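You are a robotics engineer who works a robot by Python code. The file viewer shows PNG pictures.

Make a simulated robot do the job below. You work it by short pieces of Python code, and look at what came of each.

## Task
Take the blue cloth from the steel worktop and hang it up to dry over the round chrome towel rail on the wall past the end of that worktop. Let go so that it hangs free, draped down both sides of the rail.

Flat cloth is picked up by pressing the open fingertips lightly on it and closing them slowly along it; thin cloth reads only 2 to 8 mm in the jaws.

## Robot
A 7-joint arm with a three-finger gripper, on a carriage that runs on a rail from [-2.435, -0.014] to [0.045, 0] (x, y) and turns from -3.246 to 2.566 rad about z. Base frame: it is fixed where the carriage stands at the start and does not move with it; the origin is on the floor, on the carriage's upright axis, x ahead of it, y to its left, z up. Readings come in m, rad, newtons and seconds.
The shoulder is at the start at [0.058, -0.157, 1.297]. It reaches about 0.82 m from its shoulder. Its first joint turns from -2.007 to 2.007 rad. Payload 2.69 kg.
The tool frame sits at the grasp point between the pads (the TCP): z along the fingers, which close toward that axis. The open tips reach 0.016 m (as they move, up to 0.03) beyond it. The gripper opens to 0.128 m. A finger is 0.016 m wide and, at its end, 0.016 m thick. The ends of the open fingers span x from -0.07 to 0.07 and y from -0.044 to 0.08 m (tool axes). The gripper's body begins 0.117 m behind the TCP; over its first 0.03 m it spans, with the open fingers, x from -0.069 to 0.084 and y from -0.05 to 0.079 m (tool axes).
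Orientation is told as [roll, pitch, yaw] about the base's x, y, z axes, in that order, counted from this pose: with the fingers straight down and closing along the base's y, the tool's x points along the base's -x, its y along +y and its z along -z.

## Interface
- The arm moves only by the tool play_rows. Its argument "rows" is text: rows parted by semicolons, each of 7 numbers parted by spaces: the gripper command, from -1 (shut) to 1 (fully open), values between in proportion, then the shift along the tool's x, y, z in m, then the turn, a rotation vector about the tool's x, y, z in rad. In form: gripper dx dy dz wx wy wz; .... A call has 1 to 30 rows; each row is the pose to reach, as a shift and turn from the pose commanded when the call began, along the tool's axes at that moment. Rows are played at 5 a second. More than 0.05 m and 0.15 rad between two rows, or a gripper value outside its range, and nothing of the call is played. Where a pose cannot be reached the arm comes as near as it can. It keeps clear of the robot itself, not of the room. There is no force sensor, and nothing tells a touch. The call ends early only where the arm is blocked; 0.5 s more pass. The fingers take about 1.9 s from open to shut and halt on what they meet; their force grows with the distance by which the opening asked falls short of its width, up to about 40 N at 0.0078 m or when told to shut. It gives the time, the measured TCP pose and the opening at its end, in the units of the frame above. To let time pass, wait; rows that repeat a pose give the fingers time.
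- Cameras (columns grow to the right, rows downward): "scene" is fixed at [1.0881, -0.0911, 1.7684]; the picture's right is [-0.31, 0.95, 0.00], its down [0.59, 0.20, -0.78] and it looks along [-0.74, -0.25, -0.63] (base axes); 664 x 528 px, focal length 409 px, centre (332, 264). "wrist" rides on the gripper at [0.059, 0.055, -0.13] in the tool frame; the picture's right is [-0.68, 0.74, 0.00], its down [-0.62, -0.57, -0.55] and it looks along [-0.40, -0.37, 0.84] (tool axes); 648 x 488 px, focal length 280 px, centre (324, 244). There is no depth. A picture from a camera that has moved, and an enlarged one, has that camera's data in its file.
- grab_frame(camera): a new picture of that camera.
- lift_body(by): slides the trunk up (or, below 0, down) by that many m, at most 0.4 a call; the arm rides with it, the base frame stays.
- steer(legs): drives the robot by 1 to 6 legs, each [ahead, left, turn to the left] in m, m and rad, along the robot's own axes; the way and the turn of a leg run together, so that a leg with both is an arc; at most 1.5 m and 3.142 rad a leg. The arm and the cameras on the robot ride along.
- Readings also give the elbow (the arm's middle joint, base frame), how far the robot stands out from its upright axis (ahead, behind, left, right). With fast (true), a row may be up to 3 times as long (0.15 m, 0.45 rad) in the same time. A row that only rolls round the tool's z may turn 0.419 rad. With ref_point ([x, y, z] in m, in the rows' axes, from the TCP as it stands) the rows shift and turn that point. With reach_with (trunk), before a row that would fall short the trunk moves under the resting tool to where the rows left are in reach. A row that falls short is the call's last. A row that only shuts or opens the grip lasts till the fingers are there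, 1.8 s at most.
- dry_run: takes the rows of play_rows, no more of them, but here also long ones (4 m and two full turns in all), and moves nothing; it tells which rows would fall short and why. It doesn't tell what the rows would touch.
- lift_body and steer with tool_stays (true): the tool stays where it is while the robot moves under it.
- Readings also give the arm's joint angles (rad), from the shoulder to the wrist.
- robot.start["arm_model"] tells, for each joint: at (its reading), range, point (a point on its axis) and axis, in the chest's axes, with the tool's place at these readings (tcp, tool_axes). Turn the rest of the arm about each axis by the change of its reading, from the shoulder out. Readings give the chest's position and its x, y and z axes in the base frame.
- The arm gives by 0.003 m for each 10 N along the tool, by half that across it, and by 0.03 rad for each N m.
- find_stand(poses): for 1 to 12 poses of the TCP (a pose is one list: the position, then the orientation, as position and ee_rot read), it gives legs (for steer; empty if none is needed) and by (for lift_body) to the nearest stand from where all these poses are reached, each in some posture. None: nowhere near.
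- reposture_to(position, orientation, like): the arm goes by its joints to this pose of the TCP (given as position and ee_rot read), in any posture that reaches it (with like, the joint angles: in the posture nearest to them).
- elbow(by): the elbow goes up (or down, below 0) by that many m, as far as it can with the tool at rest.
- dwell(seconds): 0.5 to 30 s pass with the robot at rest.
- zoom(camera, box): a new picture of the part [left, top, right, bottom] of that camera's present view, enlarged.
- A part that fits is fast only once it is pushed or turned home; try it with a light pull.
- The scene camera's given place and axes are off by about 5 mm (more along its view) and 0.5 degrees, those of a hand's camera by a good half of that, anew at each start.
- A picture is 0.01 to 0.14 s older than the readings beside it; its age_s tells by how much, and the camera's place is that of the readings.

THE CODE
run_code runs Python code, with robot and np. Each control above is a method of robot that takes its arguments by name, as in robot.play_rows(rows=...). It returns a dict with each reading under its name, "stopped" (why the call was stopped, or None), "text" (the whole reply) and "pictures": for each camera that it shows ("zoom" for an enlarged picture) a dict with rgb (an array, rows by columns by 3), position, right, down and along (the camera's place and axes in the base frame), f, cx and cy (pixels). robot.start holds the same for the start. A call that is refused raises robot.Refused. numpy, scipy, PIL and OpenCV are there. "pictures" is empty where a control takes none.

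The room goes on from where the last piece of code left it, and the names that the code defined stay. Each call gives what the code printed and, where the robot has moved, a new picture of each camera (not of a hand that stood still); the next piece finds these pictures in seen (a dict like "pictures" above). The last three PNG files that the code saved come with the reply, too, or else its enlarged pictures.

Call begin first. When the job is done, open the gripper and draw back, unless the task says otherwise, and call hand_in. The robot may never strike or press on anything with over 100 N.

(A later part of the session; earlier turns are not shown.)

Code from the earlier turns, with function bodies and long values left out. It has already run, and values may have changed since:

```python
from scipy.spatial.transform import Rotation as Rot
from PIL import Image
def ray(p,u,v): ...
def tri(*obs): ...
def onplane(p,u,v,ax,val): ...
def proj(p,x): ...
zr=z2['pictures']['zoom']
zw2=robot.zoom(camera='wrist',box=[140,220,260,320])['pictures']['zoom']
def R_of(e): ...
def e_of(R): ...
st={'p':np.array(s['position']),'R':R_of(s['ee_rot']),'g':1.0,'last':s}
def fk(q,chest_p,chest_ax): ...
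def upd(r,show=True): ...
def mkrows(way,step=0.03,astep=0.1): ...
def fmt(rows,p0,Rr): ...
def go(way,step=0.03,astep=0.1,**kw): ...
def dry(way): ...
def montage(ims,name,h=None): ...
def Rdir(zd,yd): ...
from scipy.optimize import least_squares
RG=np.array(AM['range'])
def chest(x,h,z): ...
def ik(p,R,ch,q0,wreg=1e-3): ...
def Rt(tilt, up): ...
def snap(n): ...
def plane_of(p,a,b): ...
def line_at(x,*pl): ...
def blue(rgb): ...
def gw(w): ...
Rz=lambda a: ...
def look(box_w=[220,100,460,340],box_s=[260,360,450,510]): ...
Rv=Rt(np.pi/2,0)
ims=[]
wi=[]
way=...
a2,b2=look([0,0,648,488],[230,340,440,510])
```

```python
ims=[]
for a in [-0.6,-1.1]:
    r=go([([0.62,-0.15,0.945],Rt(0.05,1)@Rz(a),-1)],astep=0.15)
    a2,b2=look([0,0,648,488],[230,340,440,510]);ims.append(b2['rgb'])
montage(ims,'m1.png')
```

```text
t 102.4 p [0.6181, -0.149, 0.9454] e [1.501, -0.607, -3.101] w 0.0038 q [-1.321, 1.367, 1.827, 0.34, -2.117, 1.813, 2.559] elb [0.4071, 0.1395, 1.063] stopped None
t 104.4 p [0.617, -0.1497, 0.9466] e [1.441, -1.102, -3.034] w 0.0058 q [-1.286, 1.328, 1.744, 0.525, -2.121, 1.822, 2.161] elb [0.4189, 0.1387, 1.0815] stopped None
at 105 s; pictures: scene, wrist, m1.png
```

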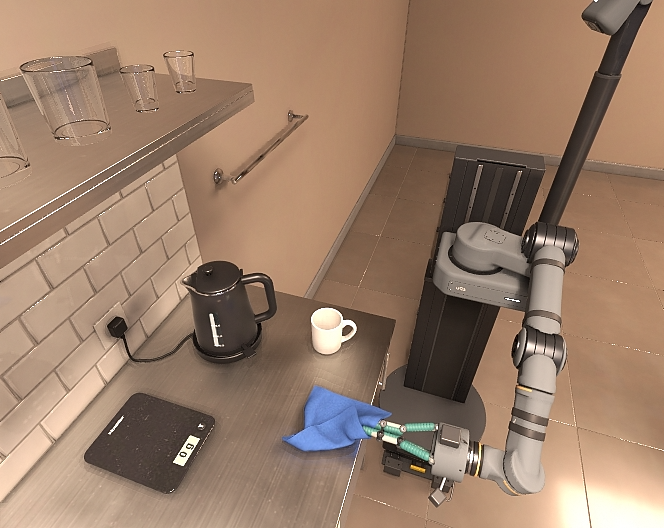

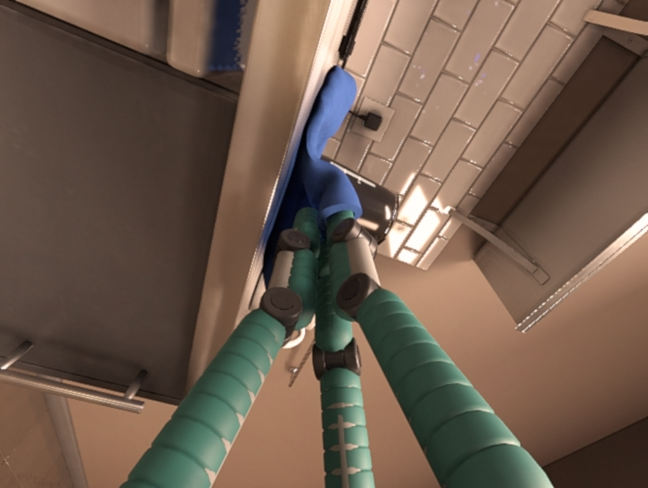

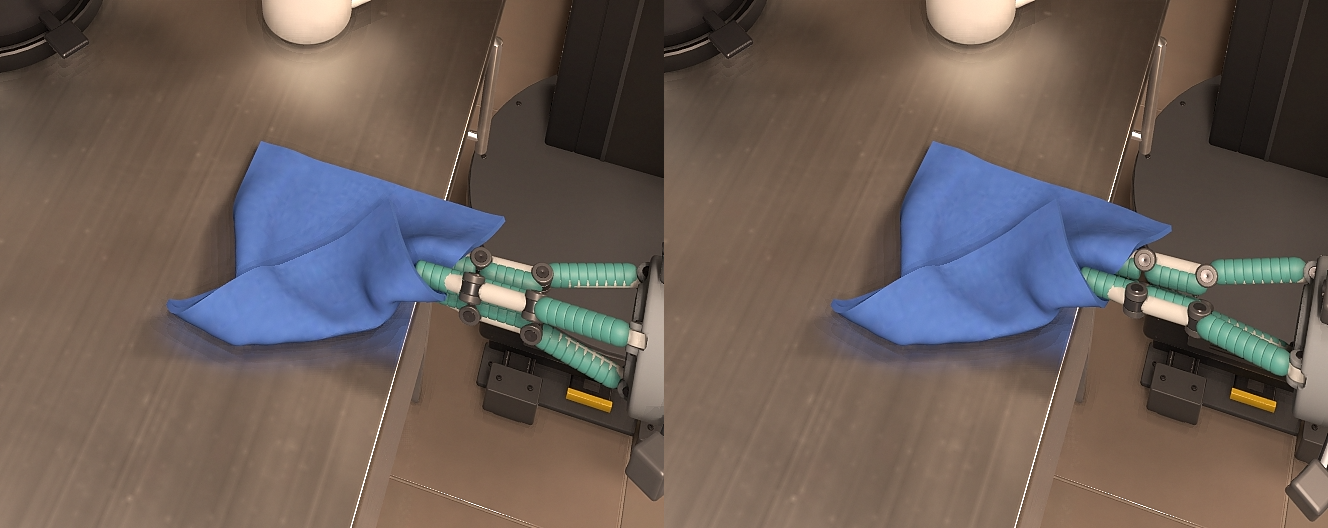

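```python
import time;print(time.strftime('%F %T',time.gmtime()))
r=go([([0.62,-0.15,0.95],Rt(0.1,1)@Rz(-0.25),-1)],astep=0.15)
way=[([0.62,-0.19,1.03],Rt(0.1,1)@Rz(-0.25),-1),([0.62,-0.22,1.08],Rt(0.15,1)@Rz(-0.2),-1)]
dry(way)
r=go(way,step=0.012)
a1,b1=look([0,0,648,488],[230,320,440,490])
r=go([([0.62,-0.23,1.15],Rt(0.2,1)@Rz(-0.1),-1)],step=0.012)
a2,b2=look([0,0,648,488],[230,320,440,490])
montage([b1['rgb'],b2['rgb']],'m1.png');montage([a1['rgb'],a2['rgb']],'m2.png')
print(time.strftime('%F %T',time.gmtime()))
```

```text
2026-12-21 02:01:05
t 110.6 p [0.6189, -0.1489, 0.9494] e [1.464, -0.258, -3.116] w 0.0035 q [-1.351, 1.4, 1.847, 0.234, -2.059, 1.784, 2.833] elb [0.3977, 0.141, 1.0619] stopped None
every row is in reach
t 114.1 p [0.6211, -0.2204, 1.0787] e [1.416, -0.203, -3.113] w 0.0068 q [-1.499, 1.693, 1.602, 0.22, -1.948, 1.613, 2.683] elb [0.3944, 0.1021, 1.1467] stopped None
t 116.6 p [0.6198, -0.2296, 1.1495] e [1.364, -0.103, -3.122] w 0.0036 q [-1.515, 1.731, 1.449, 0.199, -1.855, 1.604, 2.592] elb [0.3914, 0.0931, 1.1892] stopped None
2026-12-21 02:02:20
at 117 s; pictures: scene, wrist, m1.png, m2.png
```

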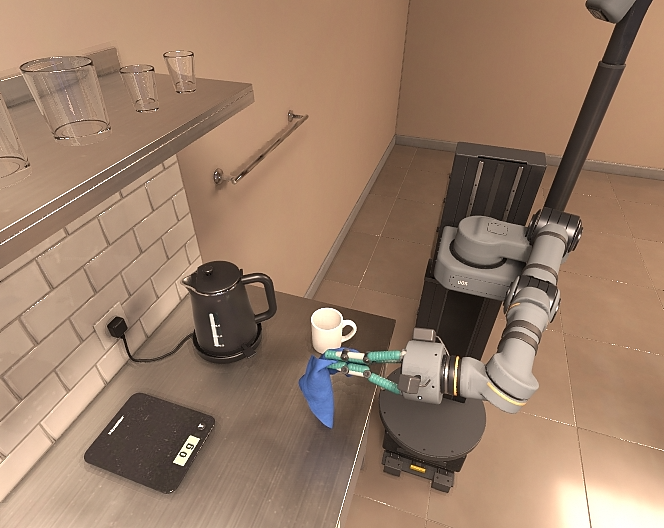

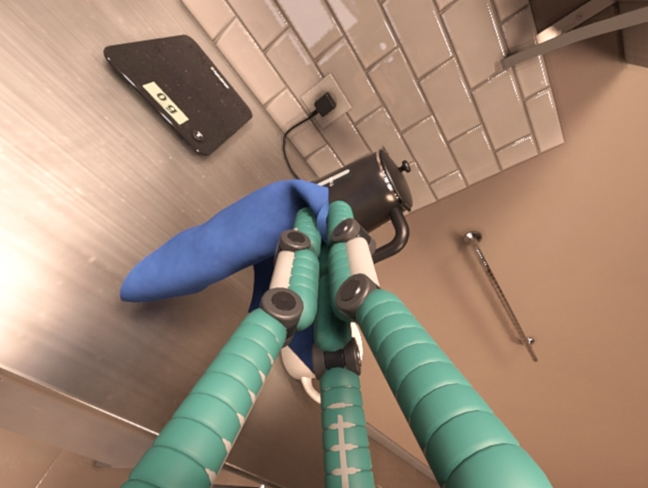

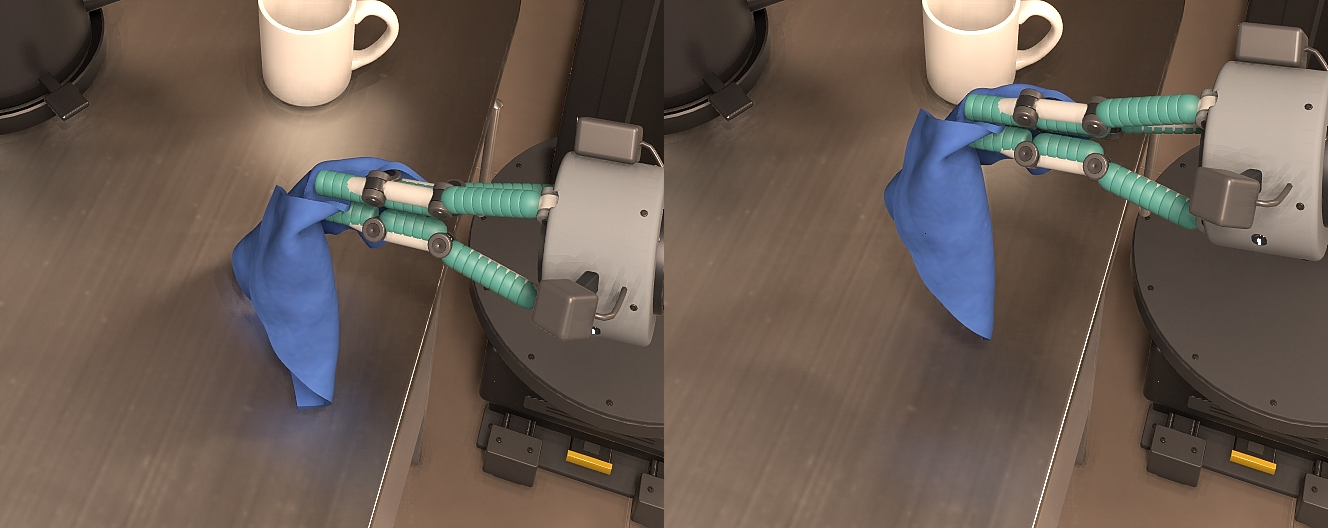

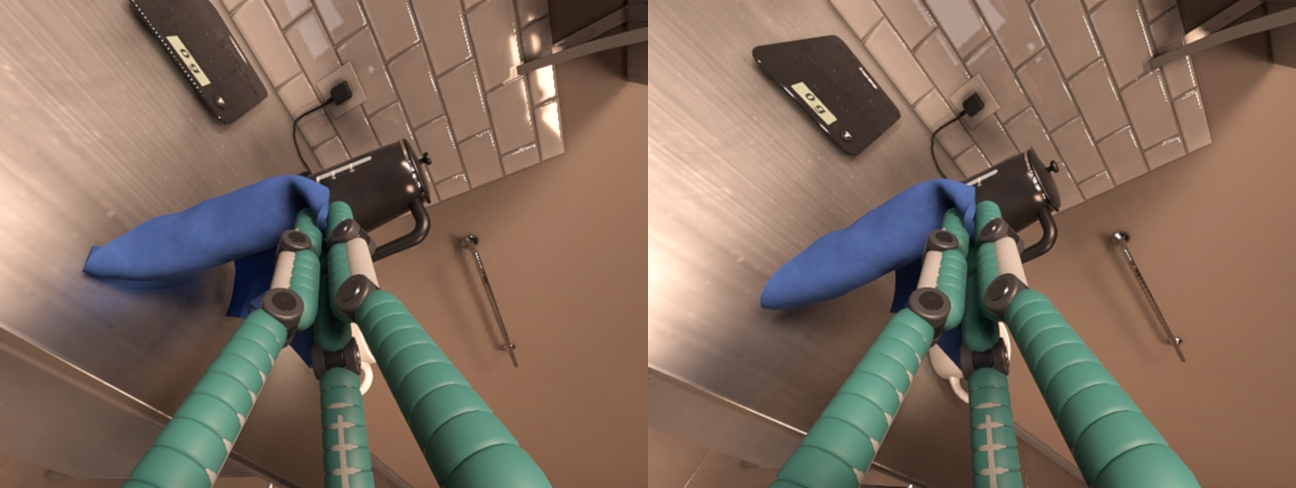

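```python
Rl=Rt(0.2,1)@Rz(-0.1)
way=[([0.62,-0.31,1.14],Rl,-1),([0.62,-0.31,1.08],Rl,-1),([0.62,-0.26,1.03],Rl,-1),([0.62,-0.20,0.975],Rl,-1),([0.62,-0.16,0.945],Rt(0.12,1)@Rz(-0.1),-1)]
dry(way)
r=go(way,step=0.014,astep=0.05)
a2,b2=look([0,0,648,488],[230,340,440,510]);Image.fromarray(b2['rgb']).save('m1.png')
```

```text
every row is in reach
t 127.2 p [0.6165, -0.1592, 0.9441] e [1.448, -0.108, -3.131] w 0.0057 q [-1.309, 1.377, 1.915, 0.155, -2.033, 1.751, 2.983] elb [0.3999, 0.1355, 1.058] stopped None
at 128 s; pictures: scene, wrist, m1.png
```

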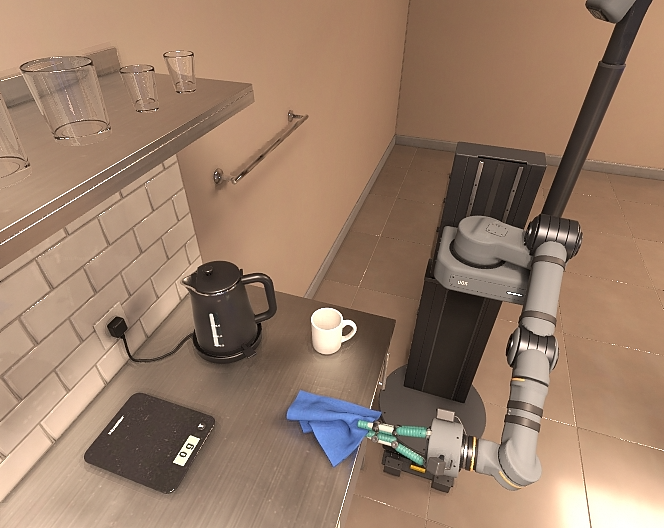

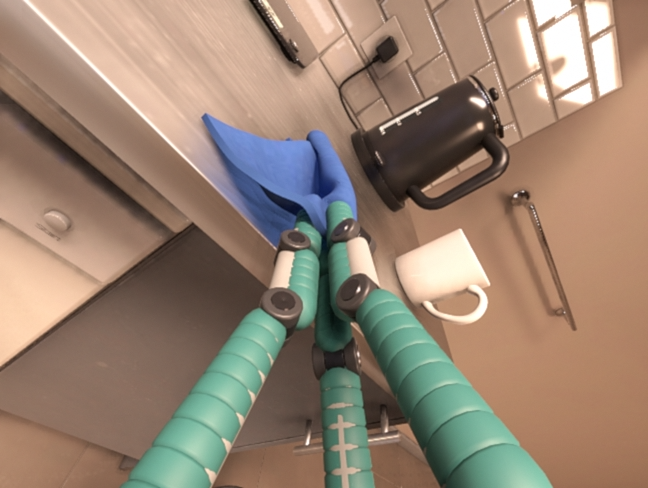

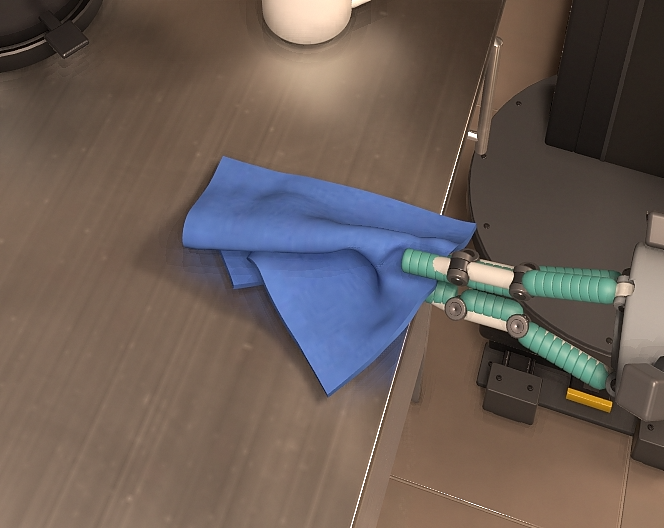

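```python
way=[([0.67,-0.148,0.93],Rz(-0.15)@Rt(0.1,1)@Rz(-0.1),-1)]
dry(way)
r=go(way,step=0.008,astep=0.03)
a2,b2=look([0,0,648,488],[230,350,440,520]);Image.fromarray(b2['rgb']).save('m1.png')
```

```text
every row is in reach
t 133.7 p [0.6676, -0.1502, 0.9314] e [1.472, -0.102, 3.001] w 0.0063 q [-0.377, 0.23, 1.897, 0.3, -2.075, 2.178, 2.939] elb [0.5013, 0.0957, 1.069] stopped None
at 134 s; pictures: scene, wrist, m1.png
```

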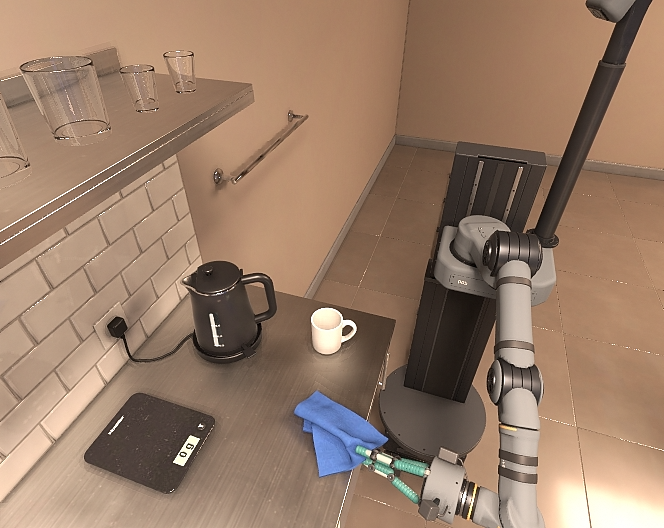

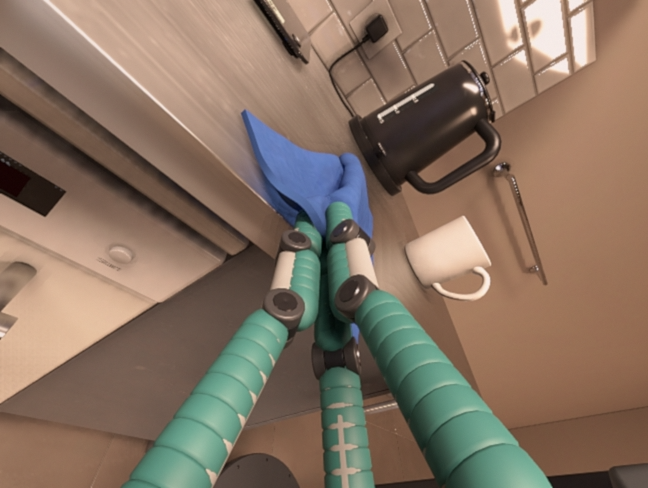

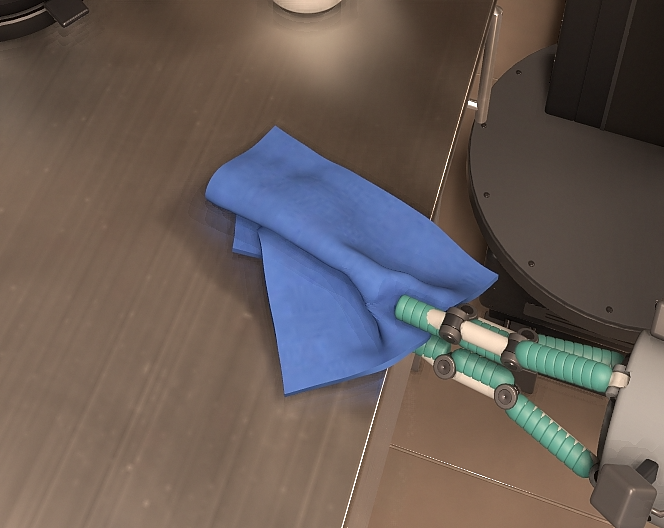

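```python
Rr_=Rz(-0.15)@Rt(0.1,1)@Rz(-0.1)
r=go([([0.666,-0.166,0.94],Rr_,-1,4),(None,None,gw(0.03),1),(None,None,None,1)])
r=go([([0.668,-0.135,0.94],Rr_,None,6),([0.66,-0.10,0.945],Rr_,None,4),([0.62,-0.07,0.97],Rt(0.2,1)@Rz(-0.3),None,4)])
a2,b2=look([0,0,648,488],[230,350,440,520]);Image.fromarray(b2['rgb']).save('m1.png')
```

```text
t 139.8 p [0.6649, -0.1664, 0.94] e [1.467, -0.104, 3.002] w 0.0303 q [-0.562, 0.508, 1.874, 0.298, -2.07, 2.07, 2.962] elb [0.4932, 0.0971, 1.0717] stopped None
t 143.3 p [0.6212, -0.0691, 0.9705] e [1.358, -0.301, -3.076] w 0.0303 q [-1.4, 1.299, 1.752, 0.319, -1.953, 1.895, 2.737] elb [0.3996, 0.1843, 1.108] stopped None
at 144 s; pictures: scene, wrist, m1.png
```

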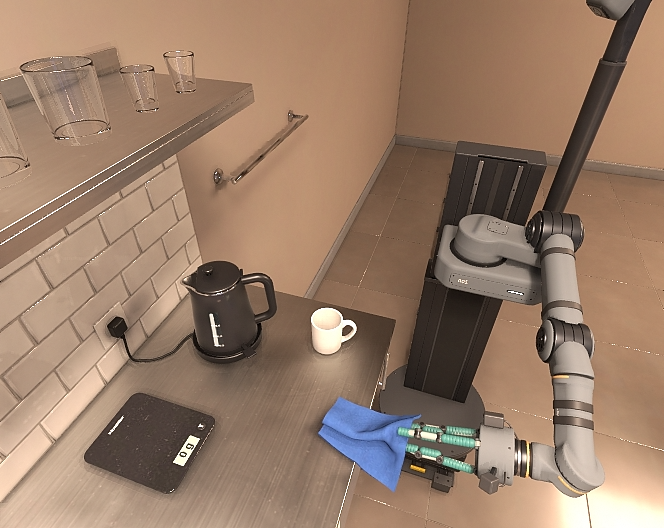

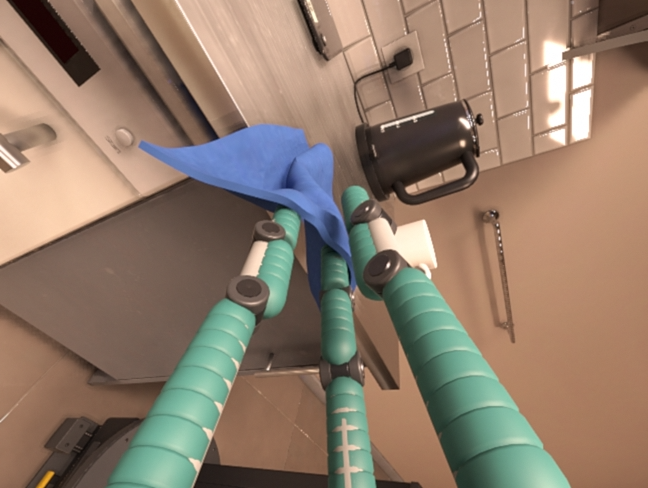

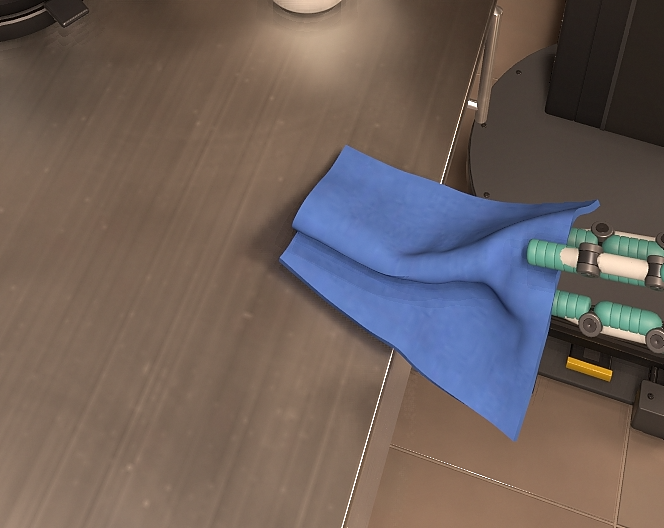

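```python
r=go([(None,None,-1,2),(None,None,-1,1)])
a2,b2=look([200,100,440,340],[280,370,460,510]);montage([a2['rgb'],b2['rgb']],'m1.png')
```

```text
t 144.8 p [0.6214, -0.0695, 0.9703] e [1.358, -0.301, -3.076] w 0.0046 q [-1.4, 1.299, 1.752, 0.319, -1.953, 1.895, 2.737] elb [0.4023, 0.1798, 1.1085] stopped None
at 146 s; pictures: scene, wrist, m1.png
```

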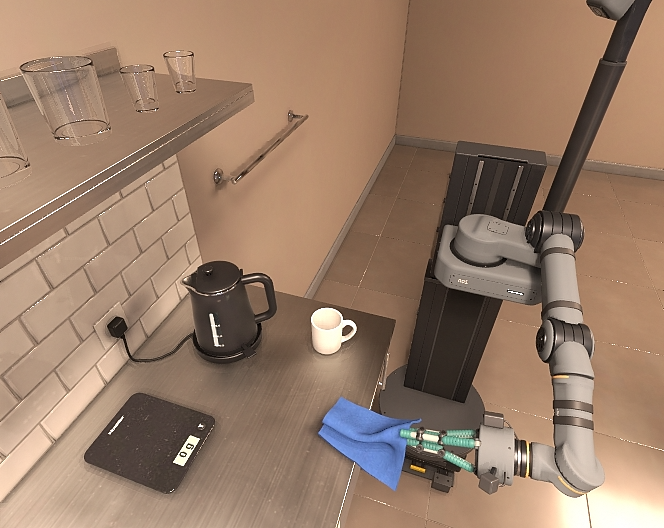

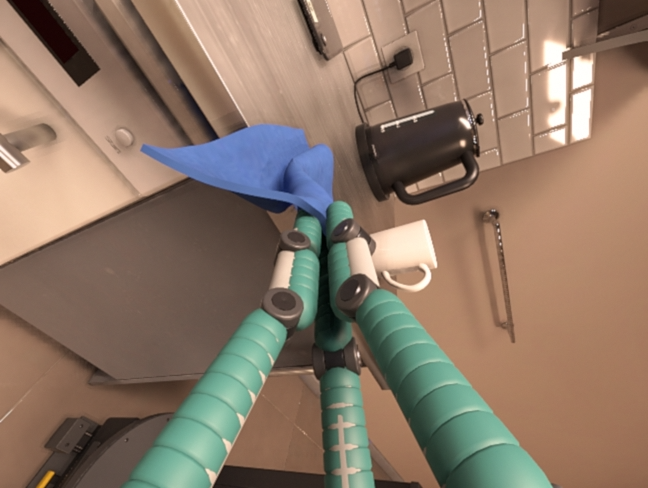

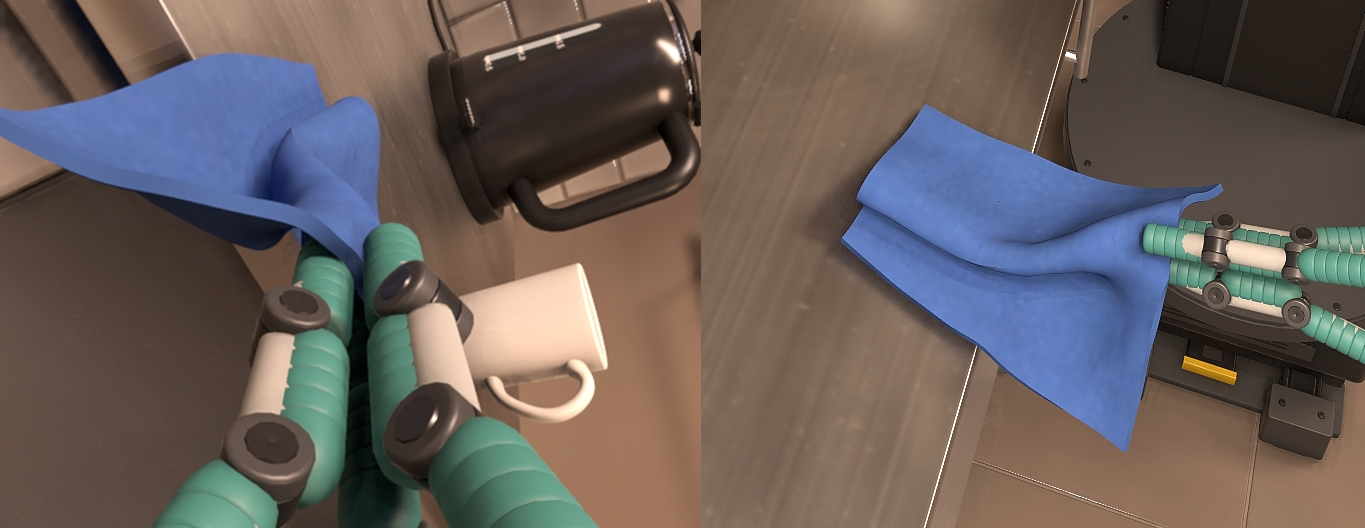

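```python
Rl=Rt(0.2,1)@Rz(-0.2)
way=[([0.62,-0.11,1.0],Rl,-1),([0.62,-0.18,1.05],Rl,-1),([0.62,-0.24,1.09],Rl,-1)]
r=go(way,step=0.012)
a1,b1=look([0,0,648,488],[230,320,440,490])
r=go([([0.62,-0.26,1.16],Rt(0.3,1)@Rz(-0.1),-1)],step=0.012)
a2,b2=look([0,0,648,488],[230,320,440,490])
montage([b1['rgb'],b2['rgb']],'m1.png');montage([a1['rgb'],a2['rgb']],'m2.png')
```

```text
t 151.9 p [0.6216, -0.2386, 1.0913] e [1.362, -0.2, -3.101] w 0.0044 q [-1.482, 1.714, 1.557, 0.234, -1.871, 1.553, 2.653] elb [0.3916, 0.0922, 1.1613] stopped None
t 154.5 p [0.6204, -0.2608, 1.1595] e [1.266, -0.101, -3.111] w 0.0044 q [-1.438, 1.73, 1.375, 0.229, -1.71, 1.527, 2.532] elb [0.3947, 0.0734, 1.2169] stopped None
at 155 s; pictures: scene, wrist, m1.png, m2.png
```

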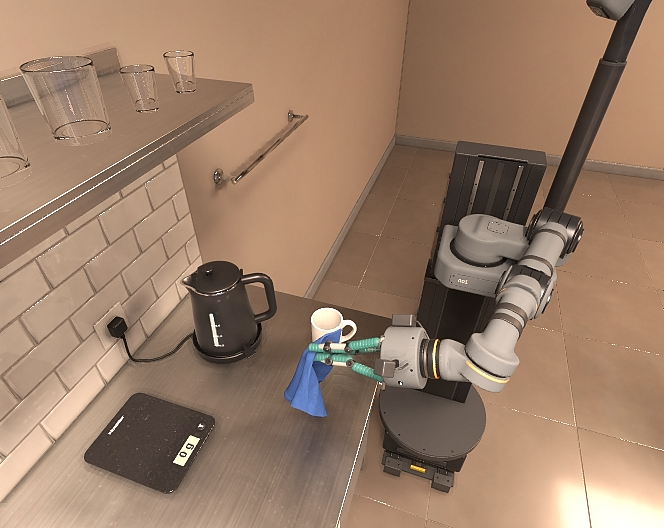

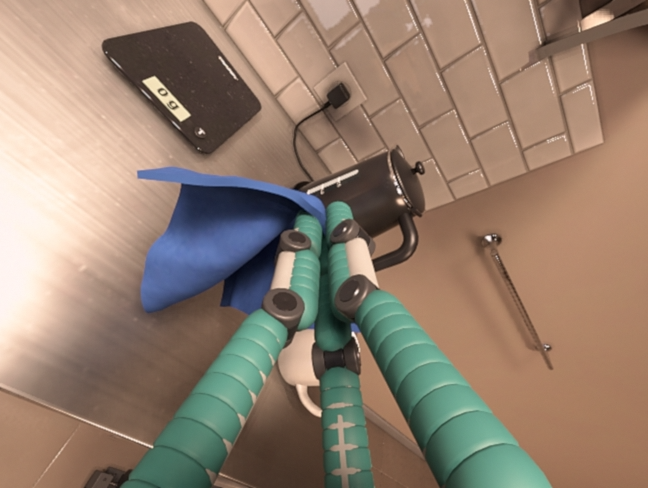

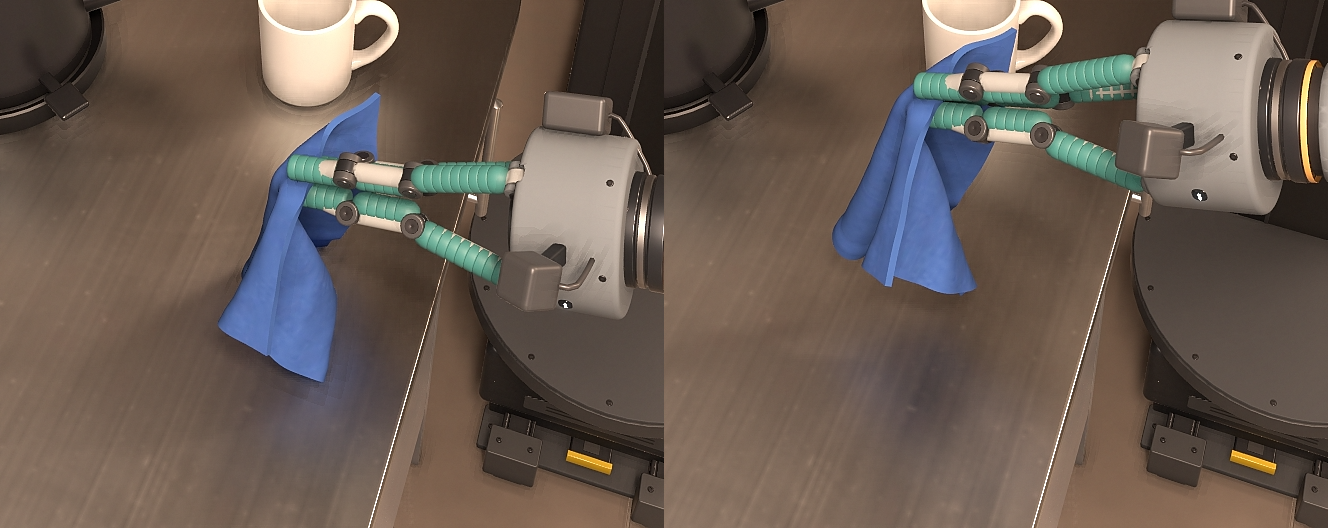

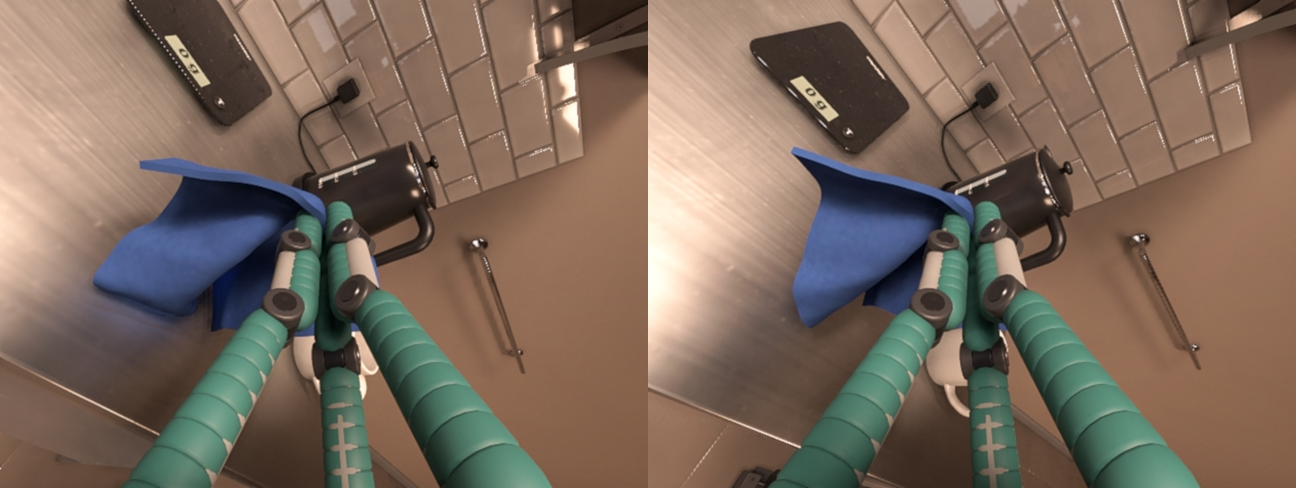

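```python
Rh=Rt(0.3,1)@Rz(-0.1)
bs=[290,325,360,381]
a1,b1=look([270,160,370,260],bs)
P0=np.array([0.62,-0.26,1.16])
way=[(P0+[0,0,0.03],Rh,-1),(P0,Rh,-1),(P0+[0,0,0.03],Rh,-1),(P0,Rh,-1),(P0+[-0.03,0,0.01],Rh,-1),(P0,Rh,-1),(P0+[0,0.03,0.01],Rh,-1),(P0,Rh,-1),(P0+[0,0,0.04],Rh,-1),(P0,Rh,-1),(P0,Rh,-1,4)]
r=go(way,step=0.045)
a2,b2=look([270,160,370,260],bs)
montage([b1['rgb'],b2['rgb']],'m1.png');montage([a1['rgb'],a2['rgb']],'m2.png')
print(r['trunk travel left (down, up)'],r['chest position'])
```

```text
t 161.7 p [0.6199, -0.2594, 1.1573] e [1.267, -0.101, -3.111] w 0.0044 q [-1.454, 1.74, 1.365, 0.251, -1.716, 1.527, 2.546] elb [0.3966, 0.0743, 1.2154] stopped None
[-0.812, 0.178] [0.0393, 0.0003, 1.1923]
at 162 s; pictures: scene, wrist, m1.png, m2.png
```

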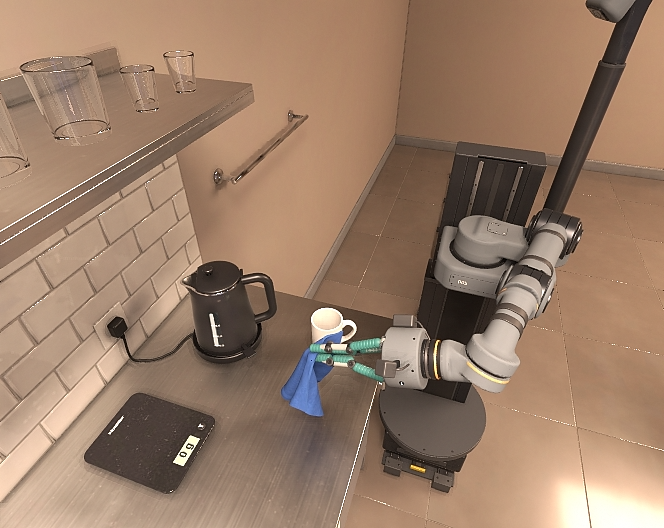

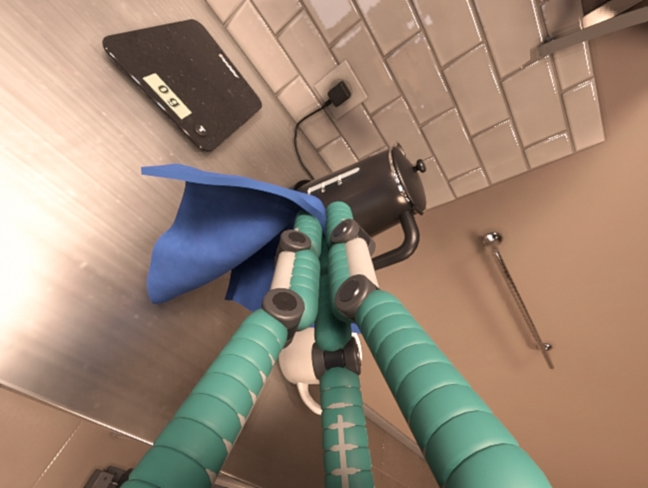

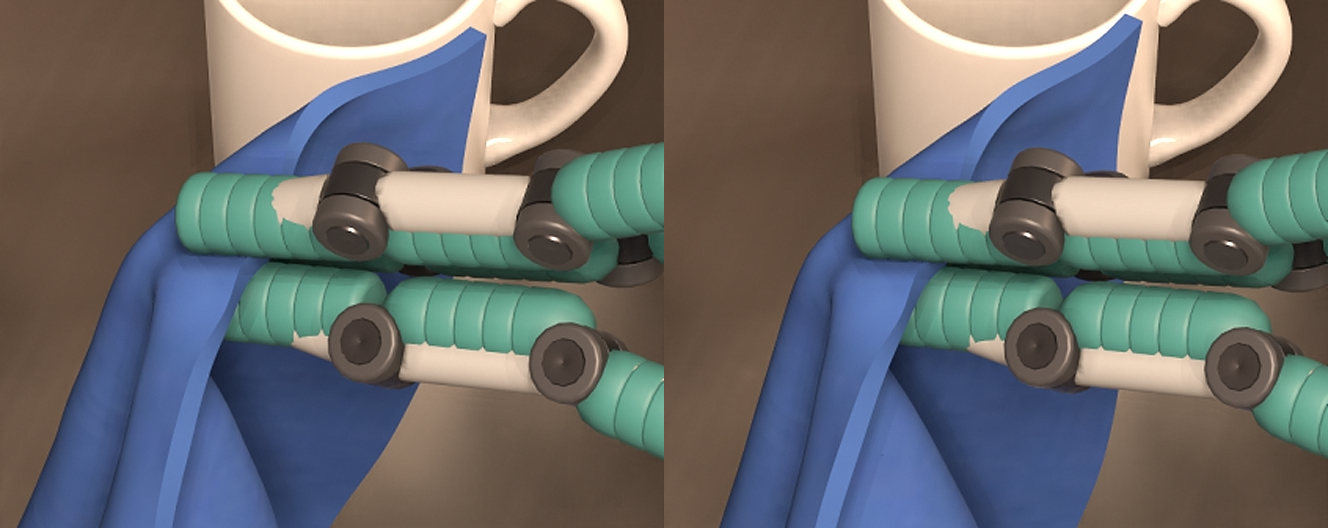

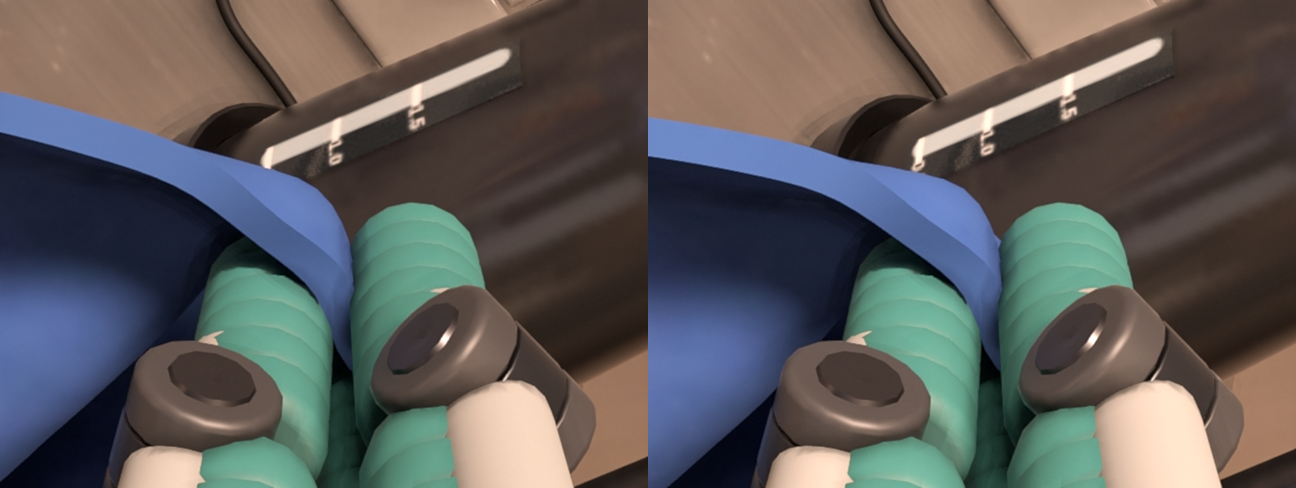

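```python
r=upd(robot.lift_body(by=0.15))
r=upd(robot.steer(legs=[[-0.62,0,0]]))
print(r['robot x, y, heading'],r['chest position'],r['trunk travel left (down, up)'])
```

```text
t 167.3 p [0.6191, -0.2588, 1.3059] e [1.267, -0.101, -3.111] w 0.0044 q [-1.457, 1.744, 1.367, 0.253, -1.717, 1.525, 2.552] elb [0.3911, 0.0757, 1.3668] stopped None
t 171.3 p [0.0132, -0.2588, 1.3066] e [1.267, -0.101, -3.106] w 0.0044 q [-1.457, 1.744, 1.367, 0.253, -1.716, 1.525, 2.55] elb [-0.212, 0.073, 1.3645] stopped None
[-0.5684, -0.004, 0.005] [-0.5678, -0.0036, 1.3416] [-0.959, 0.031]
at 171 s; pictures: scene, wrist
```

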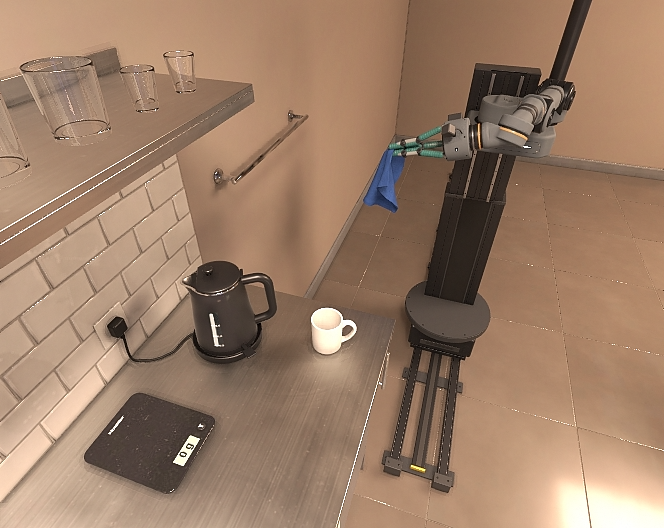

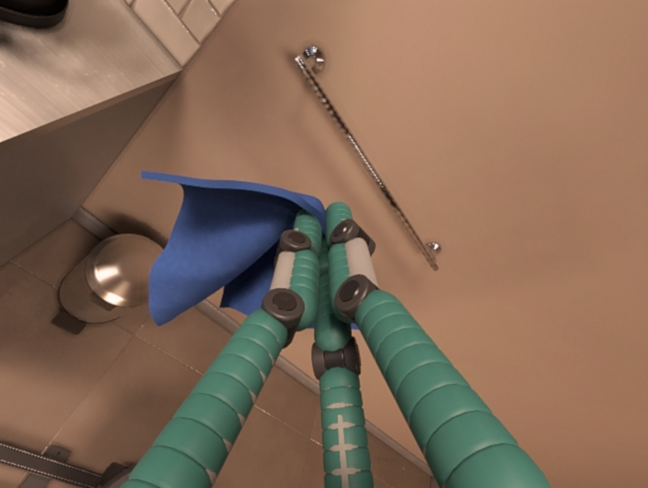

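```python
def zw_(box): return robot.zoom(camera='wrist',box=box)['pictures']['zoom']
A1=zw_([260,20,368,101]);A2=zw_([380,210,488,291])
montage([A1['rgb'],A2['rgb']],'m1.png')
Rh=Rt(0.4,1)
way=[([-0.08,-0.42,1.40],Rh,-1),([-0.15,-0.56,1.44],Rh,-1)]
dry(way+[([-0.15,-0.76,1.44],Rh,-1),([-0.15,-0.75,1.29],Rh,-1),([-0.15,-0.62,1.17],Rt(0,1),-1)])
r=go(way,step=0.02)
```

```text
would fall short: row 11 (row 11: joint 4, 7 at its end (1 is at the shoulder); short by 0.073 m and 0.175 rad; another posture of the arm reaches the last pose; with reach_with the robot looks for a place from which the rows are in reach)
t 179.1 p [-0.1475, -0.5604, 1.4398] e [1.173, -0.002, -3.137] w 0.0044 q [-0.801, 1.833, 1.012, 0.346, -0.969, 0.944, 2.091] elb [-0.2642, -0.1134, 1.4646] stopped None
at 179 s; pictures: scene, wrist, m1.png
```

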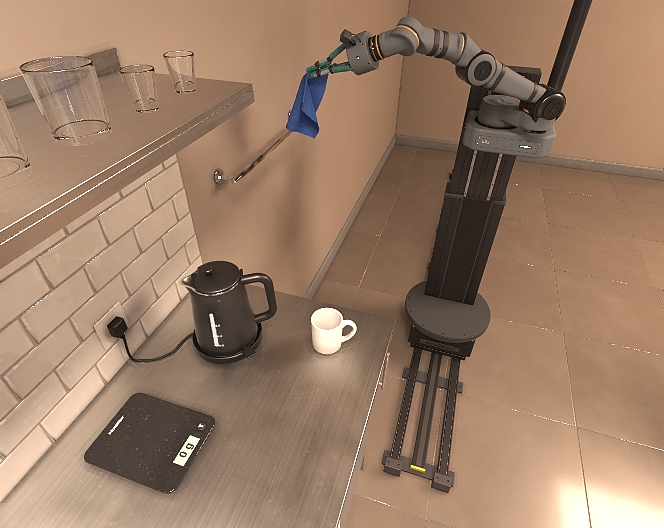

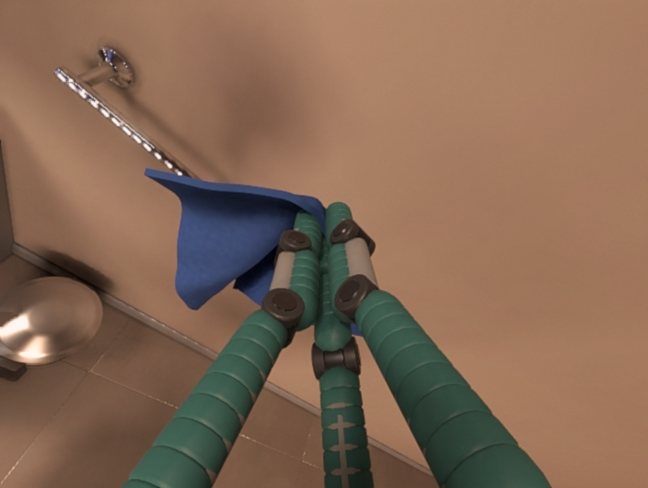

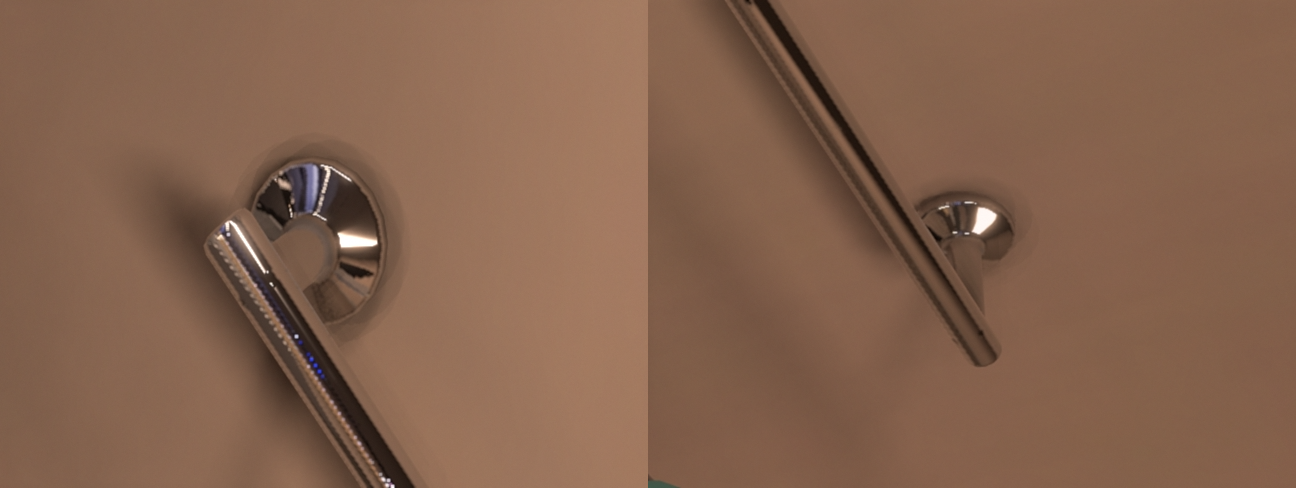

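```python
B1=zw_([40,30,148,111]);Image.fromarray(B1['rgb']).save('m1.png')
SB=robot.zoom(camera='scene',box=[240,40,380,152])['pictures']['zoom'];Image.fromarray(SB['rgb']).save('m2.png')
WB=robot.grab_frame(camera='wrist')['pictures']['wrist']
```

```text
at 184 s; pictures: m1.png, m2.png
```

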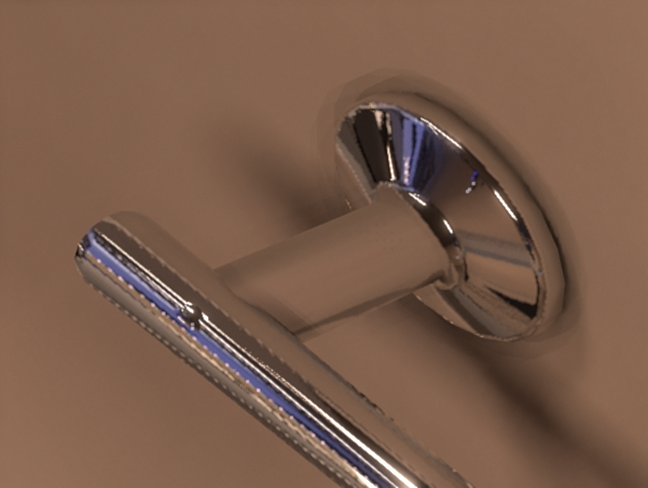

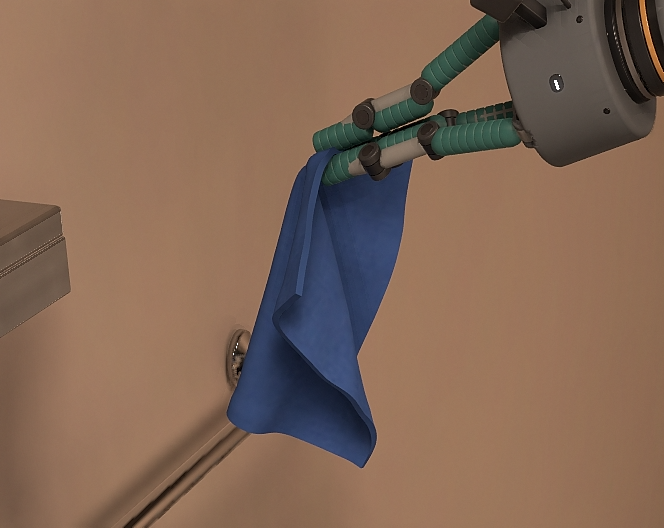

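```python
print('end',tri((A1,226,228),(B1,104,243),(zw2,424,277)),tri((A1,226,228),(B1,104,243),(zw2,424,277),(zr,217,427)))
print('wall',tri((A1,318,242),(B1,461,216),(zw2,280,338)),tri((A1,318,242),(B1,461,216),(zw2,280,338),(zr,144,400)))
print('far end',tri((A2,985-648,355),(zr,538,137)))
print('tip in scene',proj(SB,st['p']+st['R']@[0,0.011,0.027]))
print('top +x corner',tri((SB,299,296),(WB,146,173)))
print('bottom +x corner',tri((SB,363,467),(WB,194,309)))
print('pleat',onplane(SB,228,416,0,-0.16),onplane(SB,228,416,0,-0.20),'-x top corner',onplane(SB,411,162,0,-0.22))
print(st['last']['robot x, y, heading'],st['last']['chest position'])
for cx in [-0.57,-0.5,-0.45,-0.4]:
    q=np.array([0.8,0.3,0.8,0.8,-0.9,1.0,1.8]);out=[]
    for p,R in [([-0.15,-0.76,1.44],Rt(0.4,1)),([-0.15,-0.75,1.29],Rt(0.4,1)),([-0.15,-0.66,1.25],Rt(0.2,1)),([-0.15,-0.62,1.17],Rt(0,1)),([-0.15,-0.55,1.15],Rt(0,1))]:
        q,e=ik(np.array(p),R,chest(cx,0,1.34),q);out.append((q.round(2).tolist(),round(e,3)))
    print(cx,*out,sep='\n  ')
```

```text
end (array([ 0.1151, -0.7308,  1.171 ]), [0.00235946891123686, 0.005281675881431439, 0.007075352961168665]) (array([ 0.113 , -0.7269,  1.1772]), [0.006364663484428451, 0.005806678817528295, 0.005954445166185219, 0.0063420404456698545])
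wall (array([ 0.0969, -0.8014,  1.1684]), [0.0019776135226897114, 0.005045634108046981, 0.006584316835418419]) (array([ 0.0944, -0.795 ,  1.1764]), [0.00729213002964559, 0.005719587154374686, 0.00518084129812333, 0.007879680544274755])
far end (array([-0.4965, -0.727 ,  1.1771]), [0.007504568015722578, 0.00750456801572262])
tip in scene [306.6823 160.662 ]
top +x corner (array([-0.0614, -0.5601,  1.3822]), [0.0023526600628214563, 0.002352660062821655])
bottom +x corner (array([-0.1569, -0.5564,  1.2371]), [0.0016362698471417637, 0.0016362698471416247])
pleat [-0.16   -0.6615  1.2608] [-0.2    -0.6798  1.2445] -x top corner [-0.22   -0.5421  1.426 ]
[-0.5686, -0.004, 0.005] [-0.5675, -0.004, 1.3416]
-0.57
  ([0.61, 0.45, 0.87, 0.62, -1.0, 0.8, 2.24], np.float64(0.0))
  ([0.1, 1.06, 1.23, 0.52, -1.12, 0.52, 2.54], np.float64(0.0))
  ([-0.56, 1.68, 1.62, 0.05, -1.44, 0.53, 2.8], np.float64(0.0))
  ([-0.72, 1.77, 1.73, 0.04, -1.7, 0.62, 2.99], np.float64(0.066))
  ([-1.1, 2.03, 1.76, 0.04, -1.77, 0.78, 2.99], np.float64(0.07))
-0.5
  ([0.48, 0.75, 0.74, 0.89, -0.88, 0.55, 2.25], np.float64(0.0))
  ([-0.02, 1.33, 1.17, 0.65, -1.05, 0.34, 2.53], np.float64(0.0))
  ([-0.73, 1.97, 1.62, 0.05, -1.34, 0.41, 2.75], np.float64(0.0))
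  ([-0.95, 2.11, 1.72, 0.04, -1.64, 0.49, 2.99], np.float64(0.068))
  ([-1.35, 2.35, 1.76, 0.04, -1.74, 0.72, 2.99], np.float64(0.072))
-0.45
  ([0.49, 0.84, 0.66, 1.04, -0.78, 0.4, 2.21], np.float64(0.0))
  ([-0.06, 1.47, 1.13, 0.72, -0.94, 0.23, 2.46], np.float64(0.0))
  ([-0.84, 2.15, 1.62, 0.04, -1.24, 0.33, 2.68], np.float64(0.0))
  ([-1.1, 2.33, 1.72, 0.04, -1.6, 0.4, 2.99], np.float64(0.068))
  ([-1.29, 2.35, 1.77, 0.04, -1.75, 0.71, 2.99], np.float64(0.082))
-0.4
  ([0.59, 0.84, 0.57, 1.21, -0.66, 0.27, 2.14], np.float64(0.0))
  ([-0.06, 1.56, 1.09, 0.82, -0.77, 0.1, 2.32], np.float64(0.0))
  ([-0.93, 2.32, 1.62, 0.04, -1.09, 0.25, 2.56], np.float64(0.0))
  ([-1.03, 2.35, 1.72, 0.04, -1.57, 0.33, 2.99], np.float64(0.072))
  ([-1.22, 2.35, 1.77, 0.04, -1.74, 0.69, 2.99], np.float64(0.099))
at 184 s; pictures: none, as the robot has not moved
```

```python
X=-0.17
PATH=[([X,-0.60,1.43],0.4),([X,-0.755,1.42],0.4),([X,-0.745,1.35],0.4),([X,-0.73,1.28],0.4),([X,-0.68,1.26],0.3),([X,-0.64,1.22],0.2),([X,-0.63,1.17],0.1),([X,-0.64,1.12],0.05),([X,-0.56,1.10],0.05)]
def ik2(p,R,ch,q0,q1):
    def f(q):
        pts,Rq=fk(q,*ch)
        return np.r_[pts[-1]-p,0.3*Rot.from_matrix(R.T@Rq).as_rotvec(),1e-4*(q-q0),2e-3*(q[1]-q1)]
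    r=least_squares(f,np.clip(q0,RG[:,0]+0.02,RG[:,1]-0.02),bounds=(RG[:,0]+0.01,RG[:,1]-0.01),max_nfev=40)
    return r.x,np.linalg.norm(r.fun[:6])
for cx,cz in [(0.0,1.3),(0.04,1.25),(-0.6,1.2),(-0.65,1.15)]:
    q=np.array([1.8,0.2,0.5,1.4,0.3,0.8,0.5]) if cx>-0.3 else np.array([0.8,0.3,0.8,0.8,-0.9,1.0,1.8]);print(cx,cz)
    for p,t in PATH:
        q,e=ik2(np.array(p),Rt(t,1),chest(cx,0,cz),q,0);print('  ',q.round(2),round(e,3))
```

```text
0.0 1.3
   [ 1.94  0.35 -0.02  1.94  1.17  0.78 -0.28] 0.0
   [1.94 0.08 0.45 1.34 0.96 0.55 0.19] 0.0
   [ 1.94  0.09  0.47  1.6   1.57  0.5  -0.46] 0.0
   [ 1.94  0.11  0.54  1.81  2.01  0.64 -1.04] 0.0
   [ 1.94  0.2   0.53  2.11  2.12  1.02 -1.5 ] 0.0
   [ 1.94  0.29  0.68  2.3   2.02  1.48 -1.9 ] 0.0
   [ 1.94  0.33  0.97  2.27  1.85  1.88 -2.24] 0.0
   [ 1.94  0.3   1.21  2.11  1.78  2.03 -2.36] 0.0
   [ 1.94  0.54  1.31  2.27  1.4   2.24 -2.73] 0.0
0.04 1.25
   [ 1.94  0.45  0.06  1.64  0.89  0.98 -0.07] 0.0
   [1.94 0.17 0.55 0.94 0.6  0.83 0.45] 0.0
   [ 1.94  0.18  0.5   1.34  1.07  0.63 -0.01] 0.0
   [ 1.94  0.2   0.52  1.61  1.56  0.62 -0.58] 0.0
   [ 1.94  0.3   0.46  1.95  1.87  0.89 -1.16] 0.0
   [ 1.94  0.4   0.55  2.18  1.91  1.29 -1.61] 0.0
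   [ 1.94  0.43  0.8   2.21  1.83  1.65 -1.97] 0.0
   [ 1.94  0.41  1.03  2.1   1.78  1.83 -2.14] 0.0
   [ 1.94  0.63  1.1   2.28  1.46  2.02 -2.44] 0.0
-0.6 1.2
   [ 0.75  0.    0.32  1.06 -1.26  1.17  2.28] 0.0
   [ 0.94 -0.    0.84  0.27 -1.    1.15  1.92] 0.033
   [ 0.92  0.    0.86  0.44 -1.06  1.09  2.09] 0.0
   [ 0.91  0.    0.68  1.1  -1.38  0.77  2.76] 0.0
   [ 1.67 -1.08  0.79  1.07 -1.7   1.1   2.99] 0.0
   [ 1.94 -1.48  1.02  0.85 -1.83  1.29  2.99] 0.014
   [ 1.94 -1.52  1.3   0.58 -1.97  1.43  2.99] 0.035
   [ 1.94 -1.5   1.69  0.04 -1.99  1.4   2.9 ] 0.03
   [ 1.94 -1.66  1.74  0.04 -2.08  1.66  2.85] 0.049
-0.65 1.15
   [ 0.69 -0.    0.66  0.27 -1.28  1.54  1.81] 0.016
   [ 0.89 -0.    0.82  0.27 -1.03  1.11  1.96] 0.074
   [ 0.87 -0.    0.9   0.27 -1.07  1.14  2.02] 0.039
   [ 0.85 -0.    0.98  0.27 -1.13  1.17  2.1 ] 0.005
   [ 0.79 -0.02  0.63  1.18 -1.61  0.9   2.93] 0.0
   [ 1.64 -1.18  0.88  0.96 -1.84  1.28  2.99] 0.0
   [ 1.91 -1.5   1.19  0.63 -1.96  1.36  2.99] 0.0
   [ 1.94 -1.52  1.44  0.37 -2.01  1.36  2.99] 0.001
   [ 1.94 -1.68  1.42  0.5  -2.07  1.6   2.99] 0.019
at 184 s; pictures: none, as the robot has not moved
```

```python
r=go([([X,-0.64,1.44],Rt(0.4,1),-1)],step=0.015)
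r=upd(robot.steer(legs=[[0.3,0,0]],tool_stays=True));print(r['robot x, y, heading'])
r=upd(robot.lift_body(by=-0.06,tool_stays=True));print(r['chest position'])
```

```text
t 186.7 p [-0.1707, -0.6391, 1.4432] e [1.173, -0.002, -3.137] w 0.0044 q [-0.4, 1.566, 1.005, 0.349, -0.805, 0.852, 1.967] elb [-0.2604, -0.1802, 1.4685] stopped None
t 193.9 p [-0.1723, -0.6398, 1.4413] e [1.173, -0.003, -3.136] w 0.0044 q [-0.571, 2.347, 0.923, 0.504, 0.175, 0.667, 1.025] elb [-0.1284, -0.1593, 1.4815] stopped None
[-0.2751, -0.0008, 0.009]
t 195.6 p [-0.1725, -0.64, 1.4426] e [1.173, -0.003, -3.136] w 0.0044 q [-0.321, 2.15, 0.812, 0.466, 0.129, 0.855, 0.977] elb [-0.123, -0.1732, 1.4471] stopped None
[-0.2724, -0.0002, 1.2784]
at 196 s; pictures: scene, wrist
```

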